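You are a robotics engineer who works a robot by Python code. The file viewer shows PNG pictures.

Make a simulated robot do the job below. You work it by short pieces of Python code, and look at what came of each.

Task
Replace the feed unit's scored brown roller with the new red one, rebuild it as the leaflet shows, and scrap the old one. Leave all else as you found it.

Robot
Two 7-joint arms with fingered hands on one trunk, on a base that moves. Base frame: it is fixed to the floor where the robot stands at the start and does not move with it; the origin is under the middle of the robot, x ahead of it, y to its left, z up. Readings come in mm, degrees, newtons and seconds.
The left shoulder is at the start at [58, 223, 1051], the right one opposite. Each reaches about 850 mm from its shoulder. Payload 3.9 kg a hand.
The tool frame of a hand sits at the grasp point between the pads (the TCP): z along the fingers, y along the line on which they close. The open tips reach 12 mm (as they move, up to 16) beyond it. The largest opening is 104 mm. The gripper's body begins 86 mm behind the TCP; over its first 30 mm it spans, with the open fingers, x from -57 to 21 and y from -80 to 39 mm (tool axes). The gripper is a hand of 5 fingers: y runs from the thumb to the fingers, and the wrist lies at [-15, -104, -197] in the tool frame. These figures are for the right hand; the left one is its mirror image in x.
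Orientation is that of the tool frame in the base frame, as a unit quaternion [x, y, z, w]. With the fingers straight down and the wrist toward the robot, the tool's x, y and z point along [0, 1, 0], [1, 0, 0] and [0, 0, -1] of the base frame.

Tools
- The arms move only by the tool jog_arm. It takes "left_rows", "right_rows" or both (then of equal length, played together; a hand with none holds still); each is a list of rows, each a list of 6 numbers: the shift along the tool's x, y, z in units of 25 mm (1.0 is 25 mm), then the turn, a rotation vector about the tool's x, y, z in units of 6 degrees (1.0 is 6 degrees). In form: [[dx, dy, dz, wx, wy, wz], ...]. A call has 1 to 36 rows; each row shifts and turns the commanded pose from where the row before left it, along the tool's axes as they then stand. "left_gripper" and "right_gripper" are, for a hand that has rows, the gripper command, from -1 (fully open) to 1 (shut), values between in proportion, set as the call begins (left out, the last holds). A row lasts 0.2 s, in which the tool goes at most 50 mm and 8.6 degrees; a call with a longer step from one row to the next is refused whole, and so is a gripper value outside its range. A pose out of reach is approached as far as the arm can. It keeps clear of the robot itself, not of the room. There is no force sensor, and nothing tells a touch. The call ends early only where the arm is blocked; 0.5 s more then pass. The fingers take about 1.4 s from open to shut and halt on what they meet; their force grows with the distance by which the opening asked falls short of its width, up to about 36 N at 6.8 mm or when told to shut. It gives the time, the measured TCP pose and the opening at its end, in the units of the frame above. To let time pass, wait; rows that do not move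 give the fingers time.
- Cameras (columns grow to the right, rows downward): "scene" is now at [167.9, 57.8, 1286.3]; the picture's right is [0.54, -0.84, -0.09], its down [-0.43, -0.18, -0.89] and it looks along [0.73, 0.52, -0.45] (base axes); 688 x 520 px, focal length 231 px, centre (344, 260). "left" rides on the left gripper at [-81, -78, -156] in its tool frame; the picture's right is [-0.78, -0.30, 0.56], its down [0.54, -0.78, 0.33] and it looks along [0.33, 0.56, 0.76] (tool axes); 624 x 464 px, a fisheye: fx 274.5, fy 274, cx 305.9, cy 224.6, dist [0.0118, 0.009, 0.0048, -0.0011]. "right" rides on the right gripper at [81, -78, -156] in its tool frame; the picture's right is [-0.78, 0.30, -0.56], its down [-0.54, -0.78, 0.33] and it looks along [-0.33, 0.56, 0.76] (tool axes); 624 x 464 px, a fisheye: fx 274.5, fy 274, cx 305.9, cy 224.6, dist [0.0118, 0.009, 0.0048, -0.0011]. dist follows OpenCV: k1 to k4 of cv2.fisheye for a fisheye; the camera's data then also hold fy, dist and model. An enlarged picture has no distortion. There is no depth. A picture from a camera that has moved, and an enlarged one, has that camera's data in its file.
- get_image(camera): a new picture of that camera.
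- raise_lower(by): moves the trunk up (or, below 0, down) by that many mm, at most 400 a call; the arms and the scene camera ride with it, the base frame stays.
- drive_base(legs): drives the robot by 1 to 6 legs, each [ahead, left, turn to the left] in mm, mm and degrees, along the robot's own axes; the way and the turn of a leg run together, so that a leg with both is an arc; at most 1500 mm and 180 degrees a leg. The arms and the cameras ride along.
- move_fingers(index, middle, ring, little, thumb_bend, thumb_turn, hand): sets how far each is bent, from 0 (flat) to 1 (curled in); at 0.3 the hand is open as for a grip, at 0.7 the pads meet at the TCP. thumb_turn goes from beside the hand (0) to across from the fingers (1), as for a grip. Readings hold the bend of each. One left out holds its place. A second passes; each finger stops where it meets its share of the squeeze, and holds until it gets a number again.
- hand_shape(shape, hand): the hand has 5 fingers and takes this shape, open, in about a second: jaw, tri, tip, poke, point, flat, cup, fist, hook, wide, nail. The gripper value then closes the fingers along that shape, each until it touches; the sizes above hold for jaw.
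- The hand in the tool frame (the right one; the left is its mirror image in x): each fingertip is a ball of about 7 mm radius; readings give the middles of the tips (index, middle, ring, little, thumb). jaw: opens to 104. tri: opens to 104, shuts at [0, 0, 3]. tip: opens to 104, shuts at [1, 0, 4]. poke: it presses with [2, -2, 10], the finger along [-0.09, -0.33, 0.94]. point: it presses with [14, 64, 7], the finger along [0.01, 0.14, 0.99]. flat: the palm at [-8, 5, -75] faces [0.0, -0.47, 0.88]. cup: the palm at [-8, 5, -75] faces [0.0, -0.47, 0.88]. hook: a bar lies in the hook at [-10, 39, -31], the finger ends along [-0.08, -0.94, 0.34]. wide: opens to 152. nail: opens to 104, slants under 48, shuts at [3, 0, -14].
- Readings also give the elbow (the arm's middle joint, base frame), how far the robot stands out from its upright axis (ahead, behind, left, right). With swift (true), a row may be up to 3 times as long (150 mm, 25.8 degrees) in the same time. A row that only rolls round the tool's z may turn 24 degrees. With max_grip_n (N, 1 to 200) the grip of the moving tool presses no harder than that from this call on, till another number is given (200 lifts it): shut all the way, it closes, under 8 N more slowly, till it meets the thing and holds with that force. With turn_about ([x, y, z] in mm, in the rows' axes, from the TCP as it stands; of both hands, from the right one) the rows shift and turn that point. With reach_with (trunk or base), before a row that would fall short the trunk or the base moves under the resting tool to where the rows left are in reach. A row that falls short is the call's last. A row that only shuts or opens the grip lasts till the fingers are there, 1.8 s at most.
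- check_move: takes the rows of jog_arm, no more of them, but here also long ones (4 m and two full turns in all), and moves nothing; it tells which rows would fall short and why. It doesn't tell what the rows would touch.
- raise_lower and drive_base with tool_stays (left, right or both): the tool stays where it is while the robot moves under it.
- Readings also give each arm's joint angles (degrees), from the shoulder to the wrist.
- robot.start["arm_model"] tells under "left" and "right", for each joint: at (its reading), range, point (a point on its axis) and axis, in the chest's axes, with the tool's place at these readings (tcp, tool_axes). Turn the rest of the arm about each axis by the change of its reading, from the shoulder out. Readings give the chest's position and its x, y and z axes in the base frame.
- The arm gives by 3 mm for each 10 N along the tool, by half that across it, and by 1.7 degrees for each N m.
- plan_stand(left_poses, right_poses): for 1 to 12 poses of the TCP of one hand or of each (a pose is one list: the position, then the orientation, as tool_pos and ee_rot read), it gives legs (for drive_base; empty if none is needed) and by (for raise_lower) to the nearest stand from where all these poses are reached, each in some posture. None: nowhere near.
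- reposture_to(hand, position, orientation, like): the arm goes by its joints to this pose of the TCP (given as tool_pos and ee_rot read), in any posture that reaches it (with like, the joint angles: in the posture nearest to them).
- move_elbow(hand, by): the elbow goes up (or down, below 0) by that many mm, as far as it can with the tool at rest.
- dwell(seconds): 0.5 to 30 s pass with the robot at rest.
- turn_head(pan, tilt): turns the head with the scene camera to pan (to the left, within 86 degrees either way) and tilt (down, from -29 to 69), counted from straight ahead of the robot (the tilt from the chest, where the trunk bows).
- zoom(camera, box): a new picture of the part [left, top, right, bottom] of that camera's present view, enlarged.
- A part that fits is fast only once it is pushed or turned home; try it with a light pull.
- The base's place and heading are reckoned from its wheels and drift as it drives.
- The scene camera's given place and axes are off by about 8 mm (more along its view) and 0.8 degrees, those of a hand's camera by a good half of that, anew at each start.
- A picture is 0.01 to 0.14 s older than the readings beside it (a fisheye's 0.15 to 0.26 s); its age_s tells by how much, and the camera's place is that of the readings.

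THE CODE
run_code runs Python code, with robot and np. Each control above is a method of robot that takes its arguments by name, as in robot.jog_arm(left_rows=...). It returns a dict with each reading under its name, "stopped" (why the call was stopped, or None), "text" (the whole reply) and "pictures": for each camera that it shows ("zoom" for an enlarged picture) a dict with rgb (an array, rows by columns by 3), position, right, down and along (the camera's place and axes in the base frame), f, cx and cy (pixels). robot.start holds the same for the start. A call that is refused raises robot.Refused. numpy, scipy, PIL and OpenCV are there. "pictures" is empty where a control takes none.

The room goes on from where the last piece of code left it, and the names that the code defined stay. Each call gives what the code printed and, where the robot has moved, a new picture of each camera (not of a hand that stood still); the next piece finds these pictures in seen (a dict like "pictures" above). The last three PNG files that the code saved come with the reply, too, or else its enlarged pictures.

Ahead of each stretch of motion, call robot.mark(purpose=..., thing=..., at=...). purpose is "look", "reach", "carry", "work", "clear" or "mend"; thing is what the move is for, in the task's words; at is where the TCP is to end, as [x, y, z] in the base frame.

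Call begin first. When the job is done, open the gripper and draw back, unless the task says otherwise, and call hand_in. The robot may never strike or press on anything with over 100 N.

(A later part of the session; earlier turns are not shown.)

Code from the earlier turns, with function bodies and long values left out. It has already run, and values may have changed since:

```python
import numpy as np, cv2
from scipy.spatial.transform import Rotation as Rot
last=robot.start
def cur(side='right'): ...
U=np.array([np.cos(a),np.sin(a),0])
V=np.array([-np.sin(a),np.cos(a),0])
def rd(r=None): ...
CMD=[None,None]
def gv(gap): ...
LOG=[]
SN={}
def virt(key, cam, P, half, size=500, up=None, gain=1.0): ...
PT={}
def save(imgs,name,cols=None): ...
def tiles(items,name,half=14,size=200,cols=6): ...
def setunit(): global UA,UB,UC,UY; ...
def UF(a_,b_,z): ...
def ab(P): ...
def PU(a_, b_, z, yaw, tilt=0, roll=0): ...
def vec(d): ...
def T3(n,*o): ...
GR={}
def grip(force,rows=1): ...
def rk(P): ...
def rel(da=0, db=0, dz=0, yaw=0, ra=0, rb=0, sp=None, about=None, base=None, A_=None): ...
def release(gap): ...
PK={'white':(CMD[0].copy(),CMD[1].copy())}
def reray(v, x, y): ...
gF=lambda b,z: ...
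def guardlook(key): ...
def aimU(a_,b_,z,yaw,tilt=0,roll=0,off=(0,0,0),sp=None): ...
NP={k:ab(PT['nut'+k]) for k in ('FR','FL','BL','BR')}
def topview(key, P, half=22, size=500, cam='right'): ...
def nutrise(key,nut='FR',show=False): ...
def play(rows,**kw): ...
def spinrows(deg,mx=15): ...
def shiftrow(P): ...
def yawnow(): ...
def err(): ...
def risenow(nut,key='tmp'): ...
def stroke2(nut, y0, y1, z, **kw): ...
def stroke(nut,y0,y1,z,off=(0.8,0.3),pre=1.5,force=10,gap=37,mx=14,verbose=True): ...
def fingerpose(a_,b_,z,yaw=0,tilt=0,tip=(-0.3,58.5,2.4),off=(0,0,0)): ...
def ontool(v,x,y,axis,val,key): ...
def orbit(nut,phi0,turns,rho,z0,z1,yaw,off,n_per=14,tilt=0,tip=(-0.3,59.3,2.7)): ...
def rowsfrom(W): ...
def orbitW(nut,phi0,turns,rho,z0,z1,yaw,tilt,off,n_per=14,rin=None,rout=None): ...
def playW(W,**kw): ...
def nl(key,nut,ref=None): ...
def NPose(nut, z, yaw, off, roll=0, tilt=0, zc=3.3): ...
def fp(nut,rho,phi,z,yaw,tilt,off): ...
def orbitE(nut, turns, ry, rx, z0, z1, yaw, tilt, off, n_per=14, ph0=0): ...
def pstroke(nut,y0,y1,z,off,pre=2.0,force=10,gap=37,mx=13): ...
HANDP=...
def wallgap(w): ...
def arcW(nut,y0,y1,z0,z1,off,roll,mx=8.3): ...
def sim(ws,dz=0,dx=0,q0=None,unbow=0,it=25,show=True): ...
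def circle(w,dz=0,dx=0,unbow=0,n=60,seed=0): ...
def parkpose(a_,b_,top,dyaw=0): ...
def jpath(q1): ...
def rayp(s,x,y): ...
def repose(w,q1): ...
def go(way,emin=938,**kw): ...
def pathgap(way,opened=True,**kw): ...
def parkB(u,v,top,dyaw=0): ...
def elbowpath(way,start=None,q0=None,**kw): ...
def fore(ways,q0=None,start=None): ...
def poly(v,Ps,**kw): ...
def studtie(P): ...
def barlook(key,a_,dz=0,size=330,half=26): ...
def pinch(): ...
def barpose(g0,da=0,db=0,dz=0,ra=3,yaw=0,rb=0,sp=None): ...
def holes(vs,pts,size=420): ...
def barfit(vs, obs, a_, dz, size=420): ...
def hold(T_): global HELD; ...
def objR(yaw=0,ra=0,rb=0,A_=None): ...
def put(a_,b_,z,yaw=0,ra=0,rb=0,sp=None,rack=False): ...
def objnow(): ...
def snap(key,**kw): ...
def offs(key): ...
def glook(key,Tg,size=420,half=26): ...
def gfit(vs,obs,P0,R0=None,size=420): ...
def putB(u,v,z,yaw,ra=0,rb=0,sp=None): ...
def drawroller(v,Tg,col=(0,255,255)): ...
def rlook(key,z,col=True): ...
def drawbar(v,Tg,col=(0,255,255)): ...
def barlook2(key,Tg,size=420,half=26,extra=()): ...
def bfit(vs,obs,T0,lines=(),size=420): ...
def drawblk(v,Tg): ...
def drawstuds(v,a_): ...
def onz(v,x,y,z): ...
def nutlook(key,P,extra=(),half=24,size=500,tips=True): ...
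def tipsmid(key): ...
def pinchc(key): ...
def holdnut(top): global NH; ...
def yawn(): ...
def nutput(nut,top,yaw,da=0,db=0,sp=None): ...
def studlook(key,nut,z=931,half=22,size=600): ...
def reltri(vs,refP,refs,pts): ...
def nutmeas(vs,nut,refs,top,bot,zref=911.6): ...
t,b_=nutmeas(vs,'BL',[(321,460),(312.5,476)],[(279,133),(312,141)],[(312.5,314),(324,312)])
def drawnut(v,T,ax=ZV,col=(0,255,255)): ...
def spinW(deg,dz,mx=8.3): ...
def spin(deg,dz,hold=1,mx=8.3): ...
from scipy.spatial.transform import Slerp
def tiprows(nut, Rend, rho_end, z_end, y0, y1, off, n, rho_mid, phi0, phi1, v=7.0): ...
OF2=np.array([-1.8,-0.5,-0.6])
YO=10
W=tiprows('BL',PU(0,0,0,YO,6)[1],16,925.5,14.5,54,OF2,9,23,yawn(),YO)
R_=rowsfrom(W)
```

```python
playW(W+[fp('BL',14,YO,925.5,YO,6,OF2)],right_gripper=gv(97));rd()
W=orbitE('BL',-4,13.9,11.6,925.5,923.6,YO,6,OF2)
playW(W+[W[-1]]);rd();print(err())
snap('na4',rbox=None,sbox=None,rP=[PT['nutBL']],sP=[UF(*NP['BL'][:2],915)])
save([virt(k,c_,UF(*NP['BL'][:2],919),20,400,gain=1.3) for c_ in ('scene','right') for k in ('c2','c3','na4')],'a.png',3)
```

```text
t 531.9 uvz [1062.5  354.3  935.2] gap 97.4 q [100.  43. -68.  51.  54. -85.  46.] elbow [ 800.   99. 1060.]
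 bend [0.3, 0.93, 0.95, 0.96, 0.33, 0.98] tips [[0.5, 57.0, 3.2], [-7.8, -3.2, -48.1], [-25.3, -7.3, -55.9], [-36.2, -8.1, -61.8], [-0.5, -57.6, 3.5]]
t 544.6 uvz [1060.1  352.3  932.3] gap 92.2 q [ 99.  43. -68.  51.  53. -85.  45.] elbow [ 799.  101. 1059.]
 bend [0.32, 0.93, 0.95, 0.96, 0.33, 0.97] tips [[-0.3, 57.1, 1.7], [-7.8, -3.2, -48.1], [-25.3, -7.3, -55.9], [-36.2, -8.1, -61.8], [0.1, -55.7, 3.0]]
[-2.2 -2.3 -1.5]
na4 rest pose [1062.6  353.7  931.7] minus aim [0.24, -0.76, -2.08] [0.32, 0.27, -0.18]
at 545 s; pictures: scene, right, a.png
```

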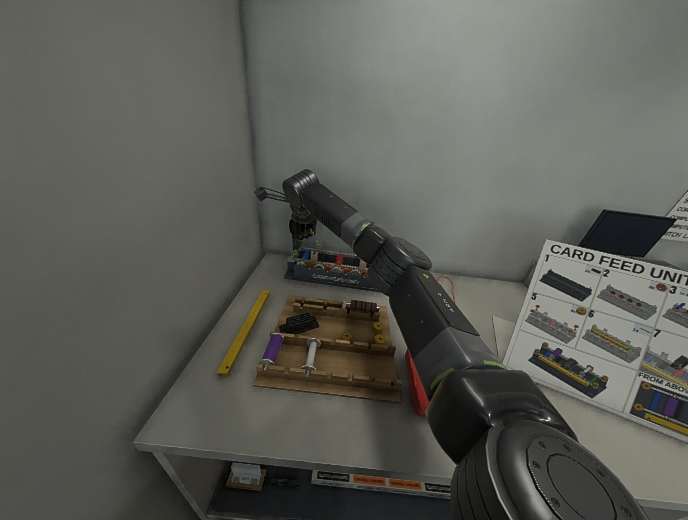

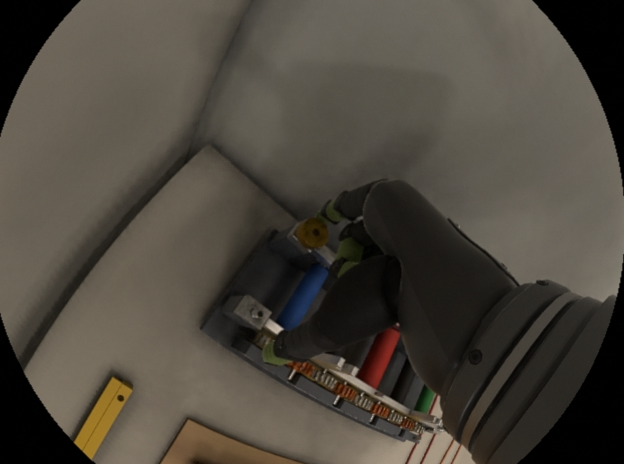

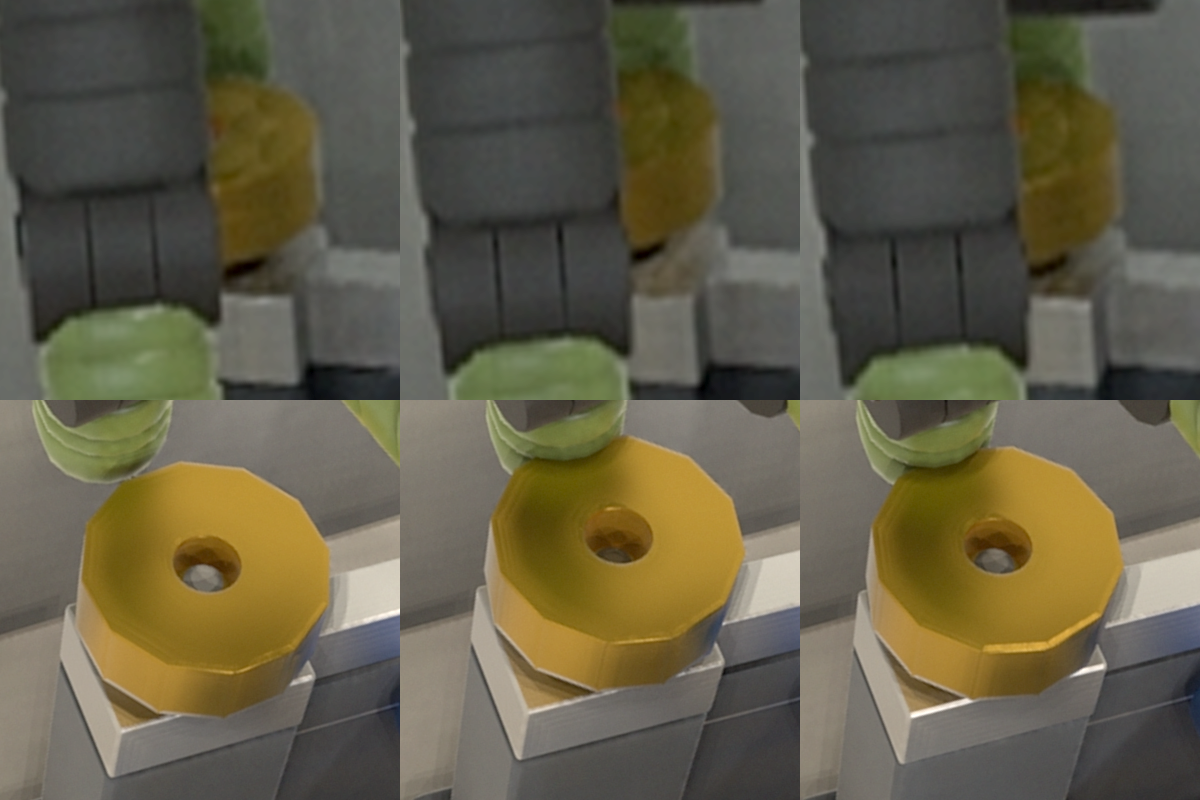

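```python
W=orbitE('BL',-2,13.9,11.6,923.6,923.2,YO,6,OF2,n_per=13)+[fp('BL',19,YO,923.6,YO,6,OF2)]
playW(W)
OFF=np.array([-1.8,-0.6,-1.6])
W=tiprows('BL',PU(0,0,0,38,0,-35)[1],26,923.4,54,26,OF2,7,26,YO,38)
W+=arcW('BL',42,108,926.7,926.7,OFF,-35)
R_=np.array(rowsfrom(W));print(np.linalg.norm(R_[:,:3],axis=1).max()*25,np.linalg.norm(R_[:,3:],axis=1).max()*6)
playW(W+[W[-1]],right_gripper=gv(38));rd();print(err())
nl('na5','BL','c1')
```

```text
wall [7, 2, 0, 0, 2, 5, 6] thumb [[-12.0, 130.0, 931.0], [16.0, 134.0, 927.0], [18.0, 130.0, 926.0]]
10.196125790852875 8.888888888888882
Traceback (most recent call last):
  File "code216", line 7, in <module>
    playW(W+[W[-1]],right_gripper=gv(38));rd();print(err())
    ~~~~~^^^^^^^^^^^^^^^^^^^^^^^^^^^^^^^^
  File "code98", line 13, in playW
    for i in range(0,len(rows),36):r=play(rows[i:i+36],**kw)
                                     ~~~~^^^^^^^^^^^^^^^^^^^
  File "code92", line 3, in play
    r=upd(robot.jog_arm(right_rows=[[float(x) for x in w] for w in rows],**kw))
          ~~~~~~~~~~~~~^^^^^^^^^^^^^^^^^^^^^^^^^^^^^^^^^^^^^^^^^^^^^^^^^^^^^^^
Refused: row 8 steps farther than a row can; nothing moved
at 551 s; pictures: scene, right
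```

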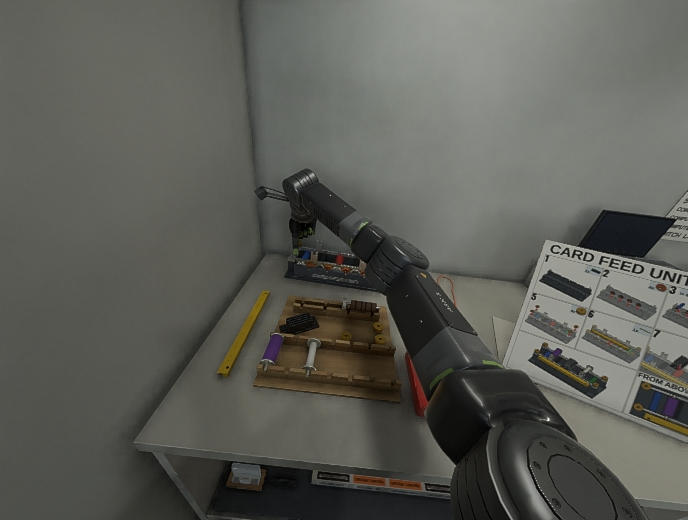

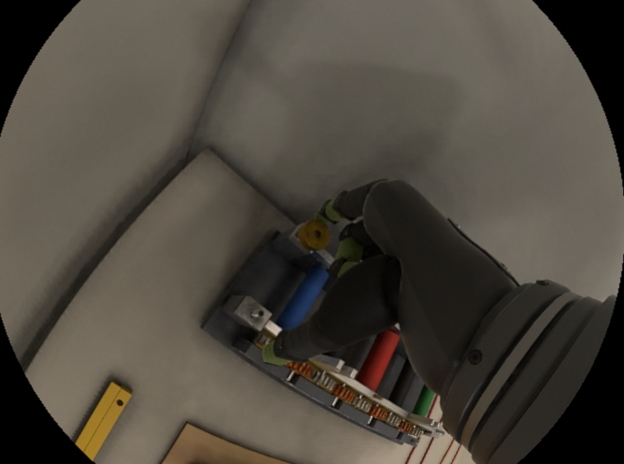

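```python
def tippath(nut,keys,y0,y1,off,v=7.0,show=True):
    # keys: one (rho,z,yaw,tilt,roll) a row, for the index tip, while it moves from y0 to y1
    W=[];G=[];Th=[]
    for k,(rho,z,yaw,tilt,roll) in enumerate(keys,1):
        Rm=PU(0,0,0,yaw,tilt,roll)[1];y=y0+np.sign(y1-y0)*min(abs(y1-y0),v*k);phi=np.radians(yaw)
        P=UF(NP[nut][0]+rho*np.cos(phi)-off[0],NP[nut][1]+rho*np.sin(phi)-off[1],z-off[2]);w=(P-Rm@np.array([0.3,y,3.6]),Rm);W.append(w)
        H=np.vstack([HANDP[[0,5,6,9,10]],[[x,y+dy,z_] for x in(-9,9) for dy,z_ in((8,6),(np.interp(y,[15,55],[19,9]),-10),(np.interp(y,[15,55],[31,6]),-36))]])
        G.append(round(1146-((w[0]+(Rm@H.T).T)@U).max()+(-off[0])));Th.append(ab(w[0]+Rm@np.array([0,-y-1,3])).round().astype(int).tolist())
    R_=np.array(rowsfrom(W))
    if show:print('wall',G,'\nthumb',Th,'\ncam',round(min(504-(p+Rm@np.array([81,-78,-156]))@V for p,Rm in W)),'max step',(np.linalg.norm(R_[:,:3],axis=1).max()*25).round(1),(np.linalg.norm(R_[:,3:],axis=1).max()*6).round(1))
    return W
K=[(21,928,12,5,-3),(19,934,16,3.5,-9),(16,937,21,2,-15),(16,938,26,1,-21),(18,937,31.5,0,-27),(21,935,37.5,0,-32),(24,932,45,0,-35),(26,928,53,0,-35),(26,925,61,0,-35),(26,923.5,69,0,-35),(26,923.4,77,0,-35),(26,923.4,85,0,-35),(26,923.4,93,0,-35),(26,923.4,100,0,-35),(26,923.4,105,0,-35),(26,923.4,108,0,-35)]
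W=tippath('BL',K,54,26,OFF);print(ab(W[-1][0]),ab(NPose('BL',926.7,108,OFF,-35)[0]))
```

```text
wall [10, 10, 11, 10, 11, 10, 10, 9, 10, 12, 15, 19, 23, 26, 29, 31] 
thumb [[-32, 130, 938], [-20, 129, 941], [-8, 127, 942], [6, 129, 941], [10, 127, 939], [14, 126, 937], [19, 125, 934], [23, 124, 930], [27, 122, 927], [30, 120, 926], [34, 119, 926], [37, 118, 926], [41, 118, 926], [44, 118, 926], [47, 119, 926], [48, 119, 926]] 
cam 55 max step 9.5 8.5
[ 38.1 144.5 928.1] [ 38.  144.5 927.7]
at 551 s; pictures: none, as the robot has not moved
```

```python
playW(W+[W[-1]],right_gripper=gv(38));rd();print(err())
nl('na5','BL','c1')
```

```text
t 554.1 uvz [1095.3  358.8  926.4] gap 37.5 q [ 93.  54. -65.  52.  96. -57. -76.] elbow [ 801.   35. 1034.]
 bend [0.55, 0.93, 0.95, 0.96, 0.56, 1.0] tips [[0.1, 25.2, 3.8], [-8.1, -2.0, -47.4], [-25.2, -7.4, -54.9], [-37.6, -8.6, -62.7], [0.2, -26.6, 2.7]]
[-4.3 -0.7 -1.7]
na5 rest pose [1096.   357.8  926. ] minus aim [-3.67, -1.57, -2.16] [0.81, 0.33, -0.22]
at 554 s; pictures: scene, right, a.png
```

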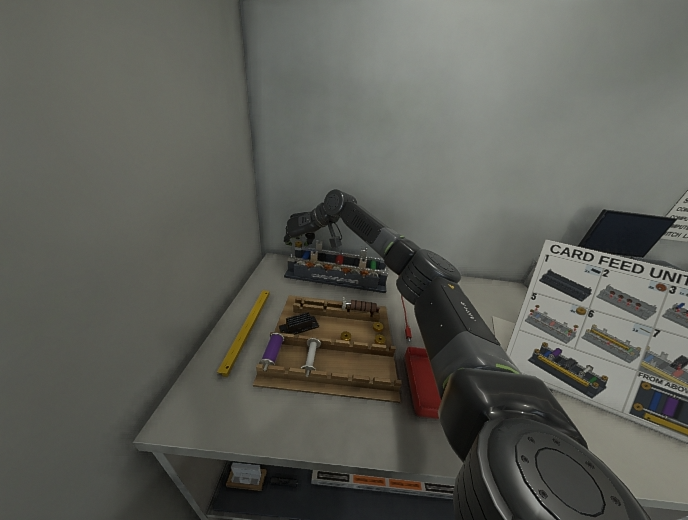

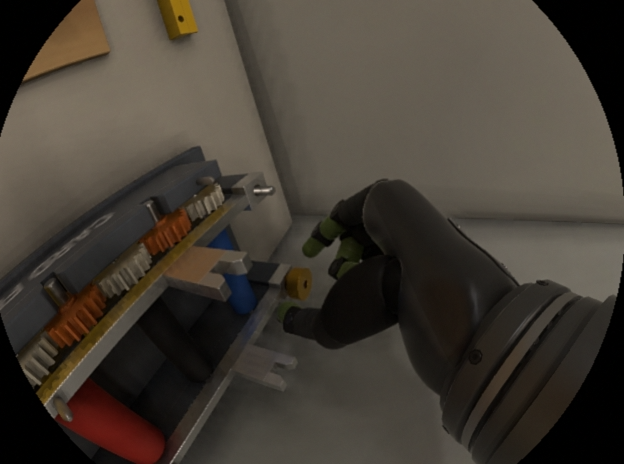

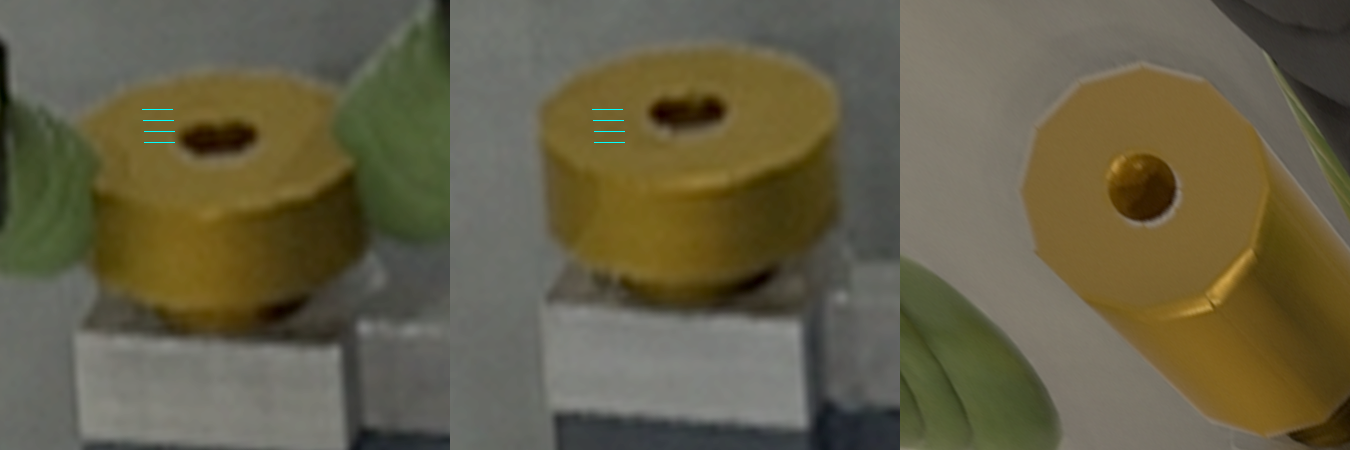

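```python
go([rel(1.7,0.6,0)],step=2,quiet=True)
grip(22);print(err())
spin(-45,0,hold=1,mx=6)
def tv(keys,nut,name='a.png',size=400,extra=()):
    save([topview(k,UF(*NP[nut][:2],926.5),half=18,size=size) for k in keys]+list(extra),name,len(keys))
snap('na6',rbox=None,sbox=None,rP=[PT['nutBL']],sP=[UF(*NP['BL'][:2],915)])
tv(['na5','na6'],'BL',size=500)
```

```text
t 556.4 uvz [1098.   359.4  926.7] gap 18.0 q [ 93.  54. -65.  51.  96. -58. -77.] elbow [ 804.   38. 1037.]
 bend [0.64, 0.97, 0.99, 1.0, 0.63, 1.0] tips [[0.8, 14.3, 3.2], [-8.2, -3.3, -52.9], [-25.1, -7.2, -60.8], [-35.9, -7.6, -65.8], [0.4, -16.1, 2.6]]
[-3.3 -0.6 -1.4]
wall 6.6
t 558.7 uvz [1094.6  366.7  926.8] gap 9.8 q [ 99.  49. -79.  63.  52. -61.  -4.] elbow [ 804.   63. 1053.]
 bend [0.7, 1.0, 1.0, 1.0, 0.66, 1.0] tips [[2.0, 7.9, 3.2], [-7.8, -1.8, -58.0], [-24.7, -4.0, -66.0], [-37.4, -5.6, -70.7], [3.9, -9.8, 2.4]]
[-7.9  5.2 -1.3] rot [0.6 0.2 0.6]
na6 rest pose [1095.9  367.1  927. ] minus aim [-6.29, 5.98, -1.09] [0.75, 0.0, 0.46]
at 559 s; pictures: scene, right, a.png
```

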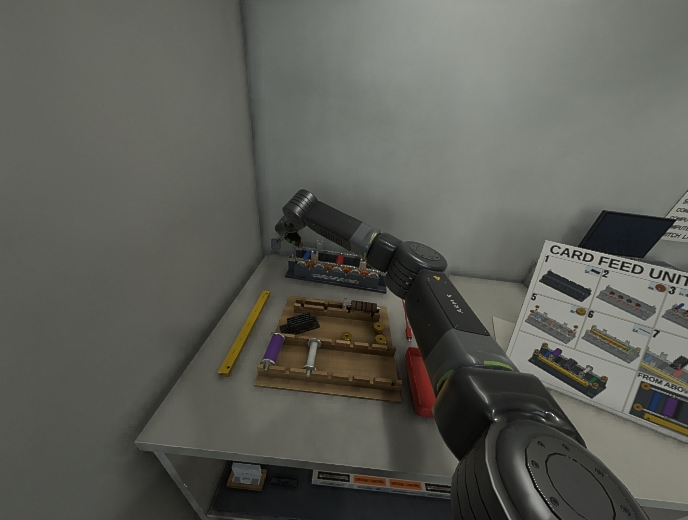

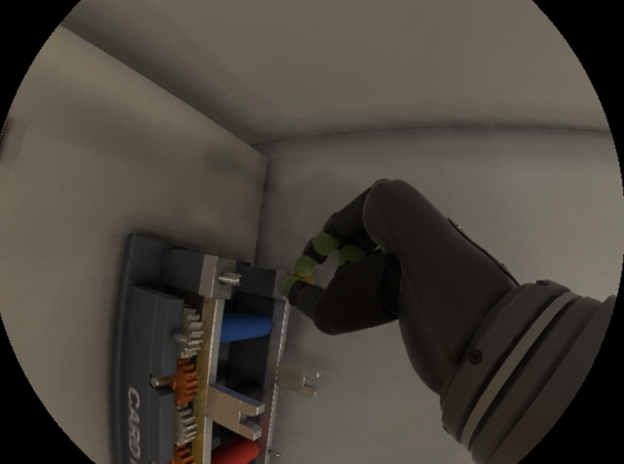

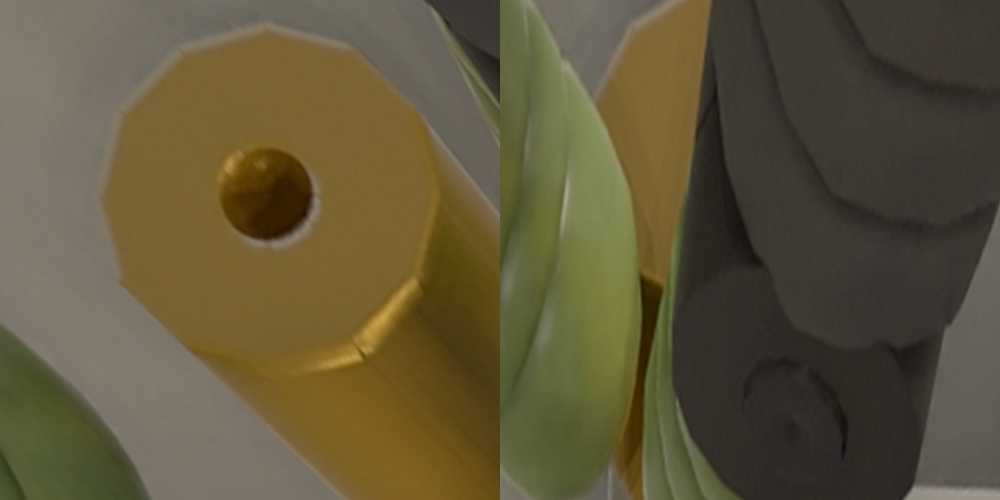

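```python
import inspect
print('K',K)
for k,(p,Rm) in [(k,v[:2]) for k,v in PK.items()]:
    y=Rm[:,1];print('PK',k,rk(p).round(1),'yaw',round(np.degrees(np.arctan2(y@UB,y@UA)),1),'z axis',vec(Rm[:,2]).round(2))
for k,(p,Rm) in [(k,v[:2]) for k,v in GR.items()]:
    y=Rm[:,1];print('GR',k,ab(p).round(1),'yaw',round(np.degrees(np.arctan2(y@UB,y@UA)),1),'z axis',vec(Rm[:,2]).round(2))
rd();print(NP, yawn(), ab(CMD[0]))
vs=nutlook('nb0',UF(*NP['BL'][:2],922),half=30,size=600)
```

```text
K [(21, 928, 12, 5, -3), (19, 934, 16, 3.5, -9), (16, 937, 21, 2, -15), (16, 938, 26, 1, -21), (18, 937, 31.5, 0, -27), (21, 935, 37.5, 0, -32), (24, 932, 45, 0, -35), (26, 928, 53, 0, -35), (26, 925, 61, 0, -35), (26, 923.5, 69, 0, -35), (26, 923.4, 77, 0, -35), (26, 923.4, 85, 0, -35), (26, 923.4, 93, 0, -35), (26, 923.4, 100, 0, -35), (26, 923.4, 105, 0, -35), (26, 923.4, 108, 0, -35)]
PK white [  2.7  42.4 881.7] yaw 90.5 z axis [ 0.  0. -1.]
PK purple [  0.  122.2 878. ] yaw 91.8 z axis [ 0.  0. -1.]
PK head [ 87.7  85.2 878.2] yaw 32.6 z axis [ 0.  0. -1.]
PK FR [  68.  -105.   868.6] yaw 92.6 z axis [ 0.  0. -1.]
PK FL [ 68.  -25.  869.8] yaw 90.6 z axis [ 0.  0. -1.]
PK BR [ 107.1 -106.   869. ] yaw 110.0 z axis [ 0.4  0.1 -0.9]
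PK BL [245.9 220.9 864. ] yaw 90.0 z axis [ 0.6  0.  -0.8]
PK barF [219.6 -60.  881.3] yaw 94.0 z axis [ 0.3  0.1 -0.9]
PK barB [245.5 -79.9 881.6] yaw 91.6 z axis [ 0.4  0.1 -0.9]
PK guard [ 78.1 192.6 863.7] yaw 91.3 z axis [-0. -0. -1.]
PK brown [149.5 -62.3 898.5] yaw 3.1 z axis [-0.   0.1 -1. ]
GR white [  2.6 -75.2 941.8] yaw 90.4 z axis [ 0.  0. -1.]
GR purple [ -0.3  75.8 942. ] yaw 88.3 z axis [ 0.  0. -1.]
GR head [ -0.8  -0.1 936.3] yaw 88.4 z axis [ 0.  0. -1.]
GR guard [-53.3   0.2 917.1] yaw 0.0 z axis [ 0.  0. -1.]
GR FR [ -39.2 -144.2  925.4] yaw 0.1 z axis [ 0.  0. -1.]
GR BR [  36.9 -146.1  930.5] yaw 110.0 z axis [ 0.4  0.1 -0.9]
GR BL [ 36.4 144.4 930. ] yaw 110.0 z axis [ 0.5  0.2 -0.8]
GR barF [-37.9 -74.9 933.3] yaw 90.0 z axis [ 0.3  0.  -0.9]
GR barB [ 38.5 -75.  933. ] yaw 90.0 z axis [ 0.4  0.  -0.9]
GR brown [ -3.   -0.6 901.7] yaw 89.0 z axis [ 0.  0. -1.]
GR red [-335.5 -101.8  878.6] yaw 91.6 z axis [ 0.  0. -1.]
GR barF2 [-116.1    2.5  864.1] yaw 3.4 z axis [ 0.  0. -1.]
GR barB2 [-113.6    0.7  862.8] yaw -0.0 z axis [ 0.1 -0.  -1. ]
t 558.7 uvz [1094.6  366.7  926.8] gap 9.8 q [ 99.  49. -79.  63.  52. -61.  -4.] elbow [ 804.   63. 1053.]
 bend [0.7, 1.0, 1.0, 1.0, 0.66, 1.0] tips [[2.0, 7.9, 3.2], [-7.8, -1.8, -58.0], [-24.7, -4.0, -66.0], [-37.4, -5.6, -70.7], [3.9, -9.8, 2.4]]
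{'FR': array([ -37.7, -144.5,  926.4]), 'FL': array([-37.8, 144.5, 926.4]), 'BL': array([ 38. , 144.5, 926.4]), 'BR': array([  37.9, -144.4,  926.4]), 'fF': array([-38., -75., 946.]), 'fB': array([ 38., -75., 946.]), 'pB': array([-87.8, -21.3, 873. ]), 'kBL': array([-103.6,  206.4,  865.2])} 63.00000000000005 [ 40.6 146.4 928.1]
nb0 rest pose [1095.9  367.1  927. ] minus aim [-6.29, 5.98, -1.09] [0.75, 0.0, 0.46]
at 559 s; pictures: a.png
```

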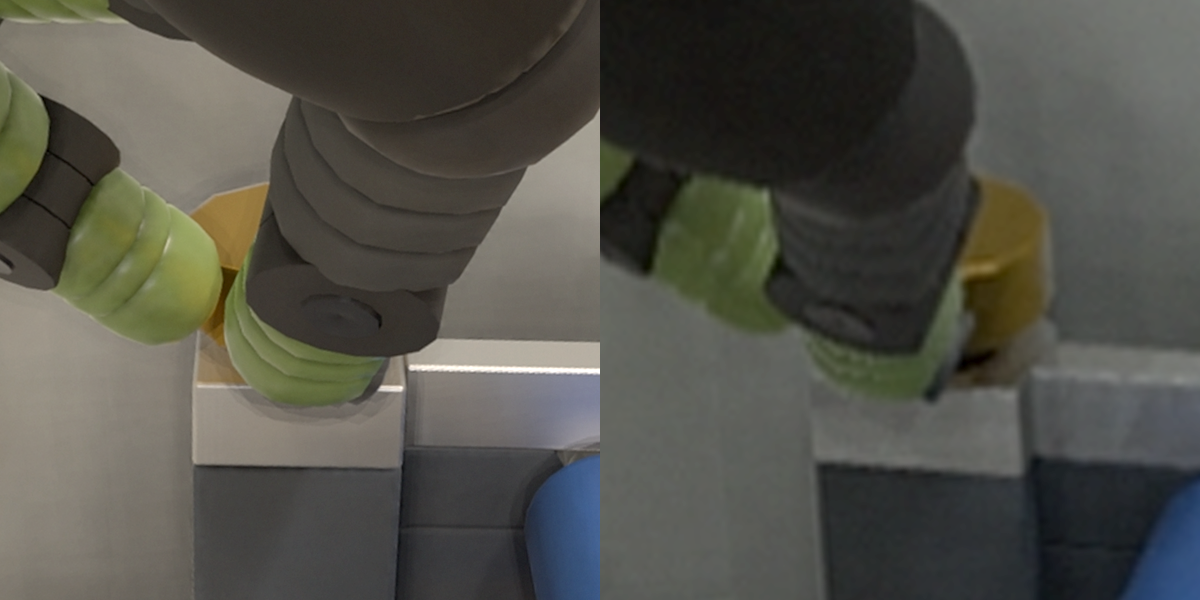

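```python
robot.mark(purpose='clear',thing='back-left brass thumb nut',at=[float(x) for x in CMD[0]])
pathgap([rel(dz=1)])
release(38);print(err())
vs=nutlook('nb1',UF(*NP['BL'][:2],922),extra=[PT['sFL'],PT['wL'],PT['sBR']],half=30,size=600)
print([k for k in SN if k.startswith('na')])
```

```text
wall gaps [2] camera to left wall 133
t 560.0 uvz [1099.5  360.9  926.7] gap 38.1 q [ 99.  49. -79.  62.  52. -61.  -4.] elbow [ 803.   66. 1051.]
 bend [0.55, 0.93, 0.95, 0.96, 0.55, 1.0] tips [[0.2, 25.8, 4.5], [-9.7, -3.6, -47.9], [-26.0, -7.0, -55.4], [-36.1, -7.6, -62.0], [0.0, -27.1, 2.6]]
[-2.7 -0.3 -1.4]
nb1 rest pose [1100.5  360.4  926.2] minus aim [-1.75, -0.72, -1.95] [0.51, 0.03, -0.19]
['na0', 'na1', 'na2', 'na3', 'na4', 'na5', 'na6']
at 560 s; pictures: scene, right, a.png
```

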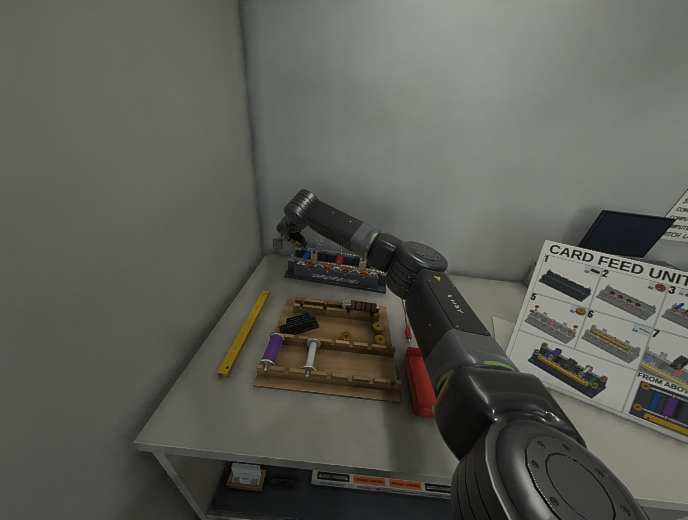

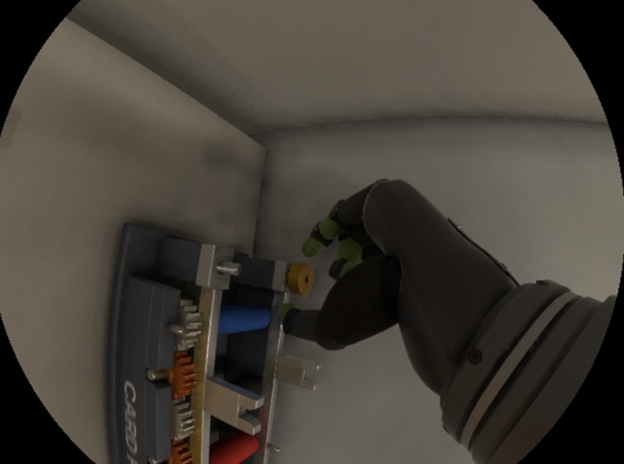

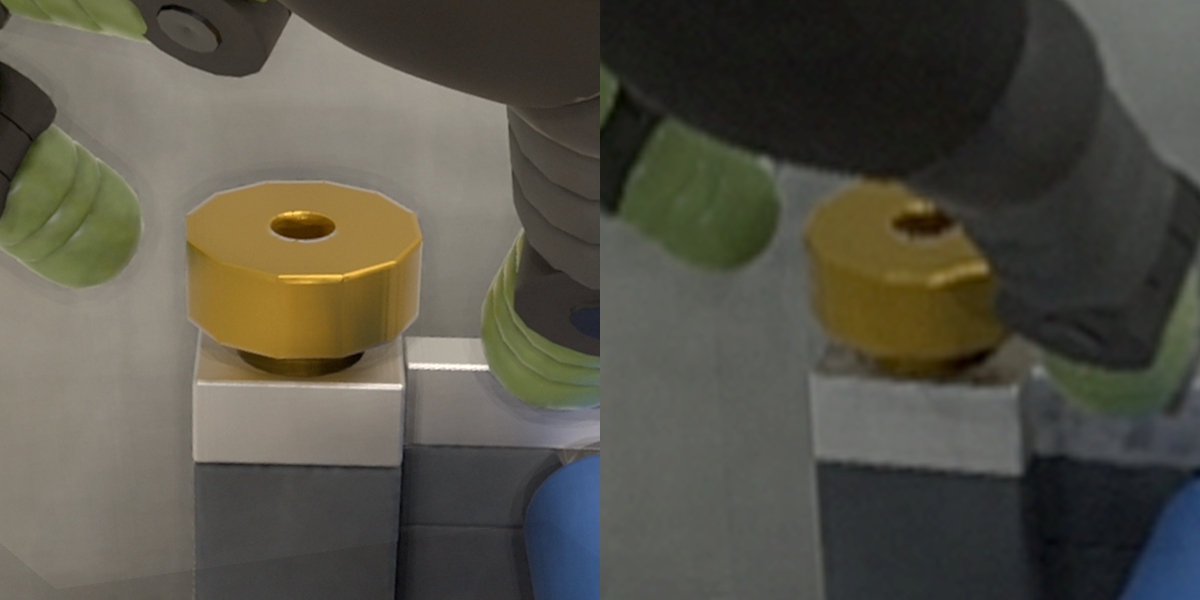

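```python
print(list(SN.keys()))
for k in ['na4','na5','na6','nb1']:print(k,ab(SN[k]['cmd'][0]).round(1),SN[k]['gap'])
tv(['na4','na5','na6','nb1'],'BL',size=350)
```

```text
['p1', 'p0', 'p2', 'w0', 'w1', 'w2', 'w3', 'u0', 'u1', 'u2', 'h0', 'h1', 'h2', 'g0', 'g1', 'g2', 'g3', 'g4', 'g5', 'g6', 'g7', 'n0', 'n1', 'n2', 'n3', 'n4', 'n5', 'n6', 'tmp', 'n7', 'n8', 'n9', 'm0', 'm1', 'm2', 'm3', 'm4', 'm5', 'm6', 'm7', 'm8', 'm9', 'm10', 'm11', 'b0', 'b1', 'b2', 'b3', 'b4', 'b5', 'b6', 'b7', 'b8', 'c0', 'c1', 'c2', 'c3', 'c4', 'c5', 'c6', 'c7', 'd0', 'd1', 'd2', 'd3', 'd4', 'e0', 'e1', 'e2', 'e3', 'e4', 'e5', 'e6', 'e7', 'e8', 'e9', 'e10', 'e11', 'e12', 'ga1', 'ga2', 'ga3', 'ga4', 'ra0', 'ra0b', 'ra1', 'ra2', 'ra3', 'ra4', 'rb0', 'rb1', 'rb2', 'rb3', 'fa0', 'fa1', 'fa2', 'fa3', 'fa4', 'fa5', 'ba0', 'ba1', 'ba2', 'ba3', 'ba4', 'ba5', 'ba6', 'ba7', 'ba8', 'na0', 'na1', 'na2', 'na3', 'na4', 'na5', 'na6', 'nb0', 'nb1']
na4 [  1.1 137.8 933.8] 92.2
na5 [ 38.1 144.5 928.1] 37.5
na6 [ 40.6 146.4 928.1] 9.8
nb1 [ 40.6 146.4 928.1] 38.1
at 560 s; pictures: a.png
```

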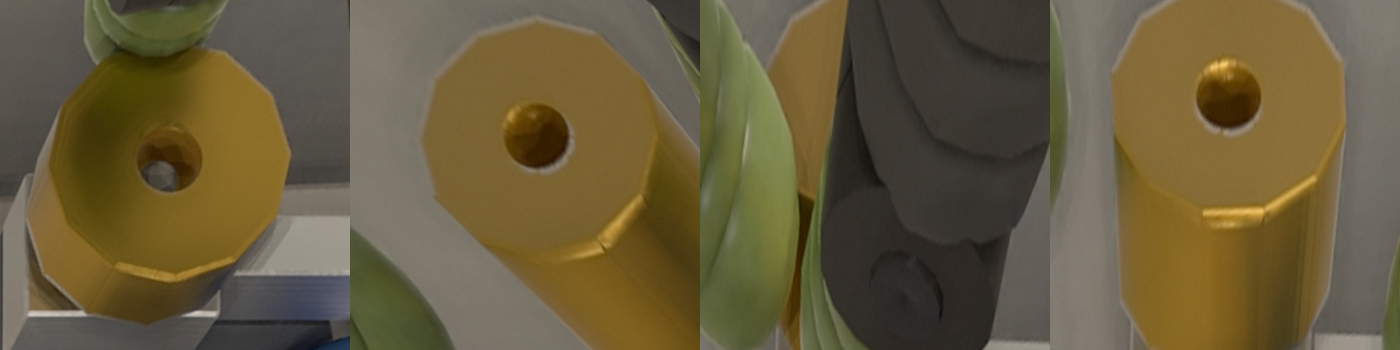

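```python
ims=[topview(k,UF(*NP['BL'][:2],926.5)+d_,half=16,size=700) for k,d_ in (('na5',0*UA),('nb1',4*UA))]
save([np.clip((i.astype(float)-40)*1.6,0,255).astype(np.uint8) for i in ims],'a.png')
for t in LOG[-4:]:print(t[0],t[5])
```

```text
520.0 35.3
525.5 17.2
527.1 15.7
554.6 37.5
at 560 s; pictures: a.png
```

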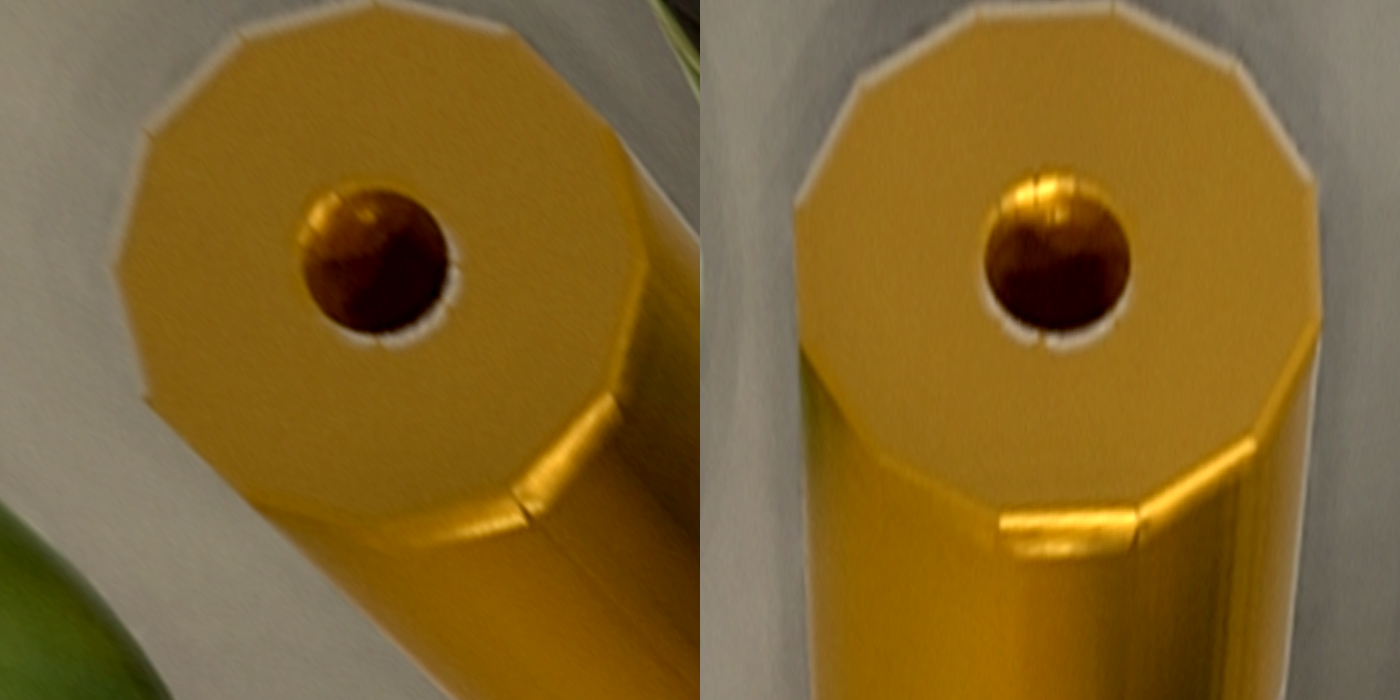

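```python
ims=[]
for k,n in (('u0','BL'),('u0','FL'),('h0','BL'),('h0','FL'),('c0','BL'),('m0','FL'),('n0','FR'),('b0','BR')):
    im=topview(k,UF(*NP[n][:2],926.5),half=20,size=350);cv2.putText(im,k+n,(5,15),0,.6,(255,255,0),1);ims.append(im)
save(ims,'a.png',4)
for k in ['c0','c1','c2','c3','c4','c5','b0','b1','b2','b3','m0','m1','m2']:print(k,ab(SN[k]['cmd'][0]).round(1),SN[k]['gap'])
```

```text
c0 [ 33.5 146.6 945.4] 39.9
c1 [ 35.8 144.4 927.4] 17.5
c2 [  6.8 139.3 934.1] 92.0
c3 [ -0.1 138.2 934.6] 91.6
c4 [ 37.2 146.6 929.5] 37.9
c5 [ 36.4 144.4 933.5] 18.5
b0 [  37.2 -143.1  944.7] 40.0
b1 [  36.9 -146.1  927.5] 20.7
b2 [  10.9 -164.6  932.6] 93.2
b3 [   6.5 -168.3  935. ] 95.6
m0 [-70.9 130.1 943.4] 92.2
m1 [-62.8 112.  933.1] 92.2
m2 [-68.6 112.4 933.9] 97.9
at 560 s; pictures: a.png
```

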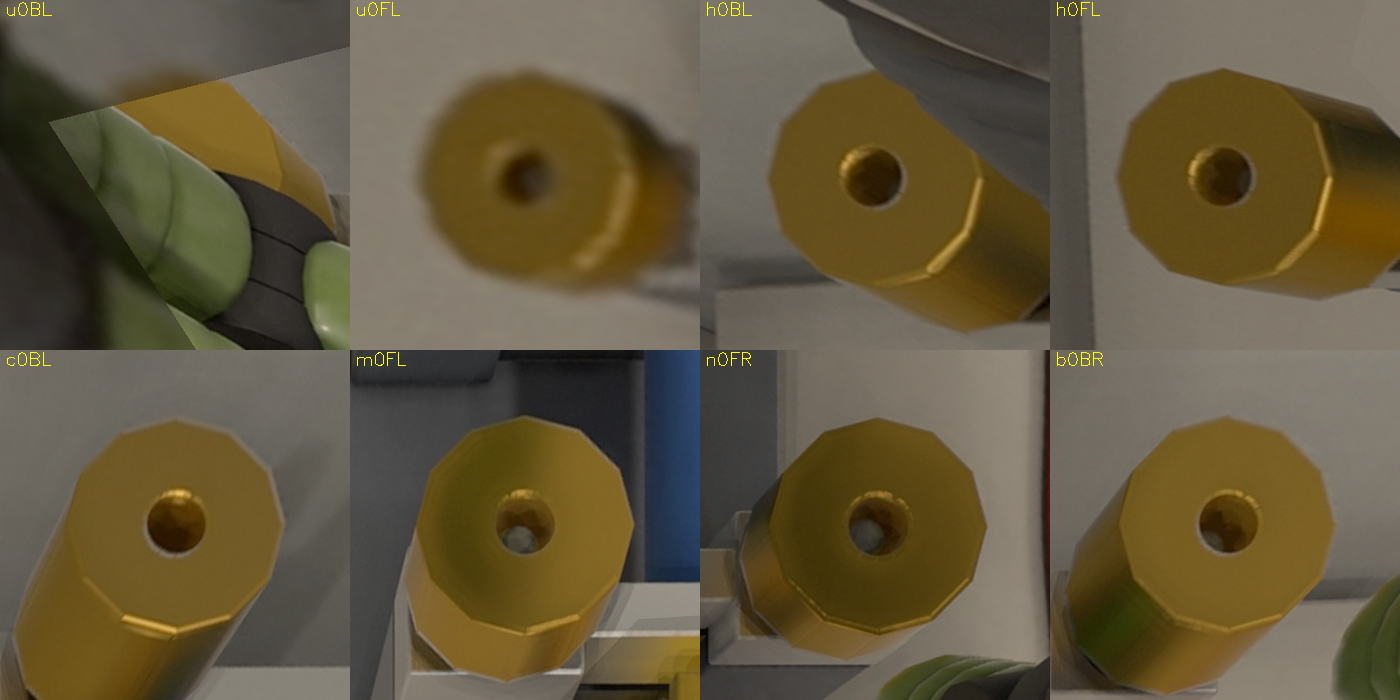

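```python
snap('nb2',rbox=None,sbox=None,rP=[PT[n] for n in ('sFL','wL','id3','id2','rFL','rBL','sBR','tF')],sP=[PT['sFL'],PT['sFR']])
print({n:ab(P).round(1).tolist() for n,P in PT.items()})
tiles([(n,'nb2','right') for n in ('sFL','wL','id0','id1','id2','id3','sBR','sFR','rFL','rBL','tF','wR')],'a.png')
```

```text
nb2 rest pose [1100.5  360.4  926.2] minus aim [-1.75, -0.72, -1.95] [0.51, 0.03, -0.19]
{'nutFL': [-37.9, 144.6, 926.7], 'nutBL': [37.9, 144.5, 926.8], 'nutFR': [-37.9, -144.5, 926.7], 'nutBR': [37.9, -144.6, 926.8], 'ghL': [-60.9, 111.6, 915.5], 'ghR': [-61.0, -111.7, 915.5], 'pinF': [-37.9, -0.1, 924.8], 'rFL': [-402.3, 109.4, 856.0], 'rFR': [-390.3, -164.4, 855.9], 'rBR': [-132.3, -153.7, 855.9], 'rBL': [-144.1, 120.9, 856.0], 'railFL': [-378.3, 109.4, 882.7], 'railBL': [-300.7, 111.8, 882.5], 'railFR': [-366.6, -162.3, 882.6], 'railBR': [-287.7, -159.9, 882.5], 'redB': [-288.3, -103.8, 876.3], 'nf-3': [-367.7, -147.7, 873.3], 'nb-3': [-291.6, -144.0, 873.3], 'nf-1': [-373.8, -66.5, 873.5], 'nb-1': [-297.2, -63.0, 873.5], 'nf0': [-375.5, -26.2, 873.5], 'nb0': [-299.0, -23.0, 873.5], 'nf1': [-375.3, 12.1, 873.3], 'nb1': [-299.2, 15.8, 873.3], 'nf3': [-380.8, 94.8, 872.7], 'nb3': [-304.1, 98.1, 872.7], 'nf2': [-379.2, 54.0, 873.5], 'nb2': [-302.5, 57.2, 873.5], '_ax': [-384.4, 94.4, 900.9], '_fl': [-376.1, 93.5, 902.0], '_h': [-37.6, -0.4, 934.1], '_c1': [-43.8, 17.4, 933.8], '_c2': [-43.7, -18.4, 933.2], 'id0': [-63.4, 83.3, 895.6], 'id1': [-63.4, 27.5, 895.6], 'id2': [-63.6, -28.6, 895.6], 'id3': [-63.9, -84.0, 895.7], 'wL': [-65.8, 129.4, 902.4], 'wR': [-65.7, -129.4, 902.4], 'tF': [-66.4, 16.6, 883.9], 'tT': [-66.1, -71.5, 883.7], 'pinB': [37.8, -0.1, 924.7], 'sFR': [-37.7, -144.5, 923.5], 'sFL': [-37.8, 144.5, 923.5], 'sBR': [37.9, -144.4, 923.5], 'sBL':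 [38.0, 144.5, 923.5]}
at 560 s; pictures: a.png
```

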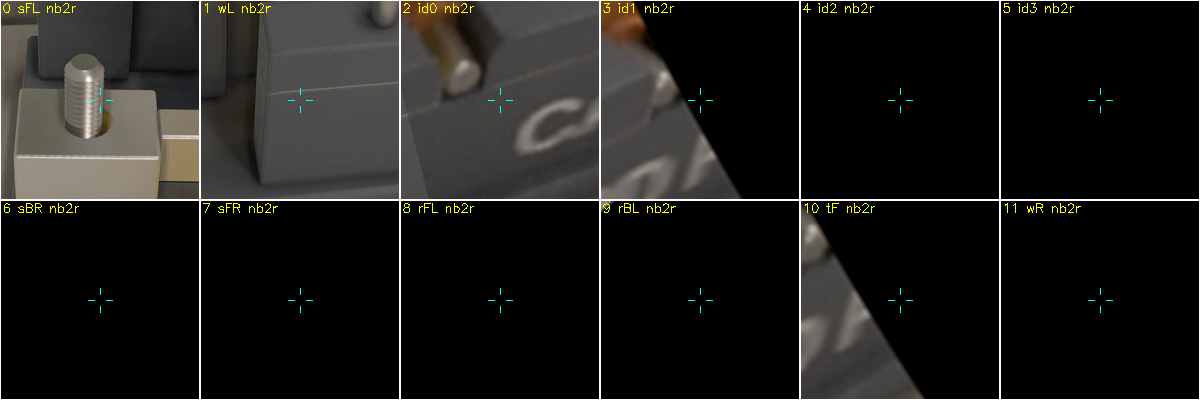

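```python
LM=('sFL','wL','id0','id1','id2','id3','wR','sFR','sBR','rFL','rFR','rBL','rBR','tF','tT')
snap('nb3',rbox=None,sbox=None,rP=[PT[n] for n in LM],sP=[PT[n] for n in LM])
tiles([(n,'nb3','scene') for n in LM]+[(n,'na5','scene') for n in ('sFL','wL','id0')],'a.png')
ims=[virt(k,'scene',UF(0,90,890),110,700) for k in ('na5','nb3')];save(ims,'b.png')
```

```text
nb3 rest pose [1100.5  360.4  926.2] minus aim [-1.75, -0.72, -1.95] [0.51, 0.03, -0.19]
at 560 s; pictures: a.png, b.png
```

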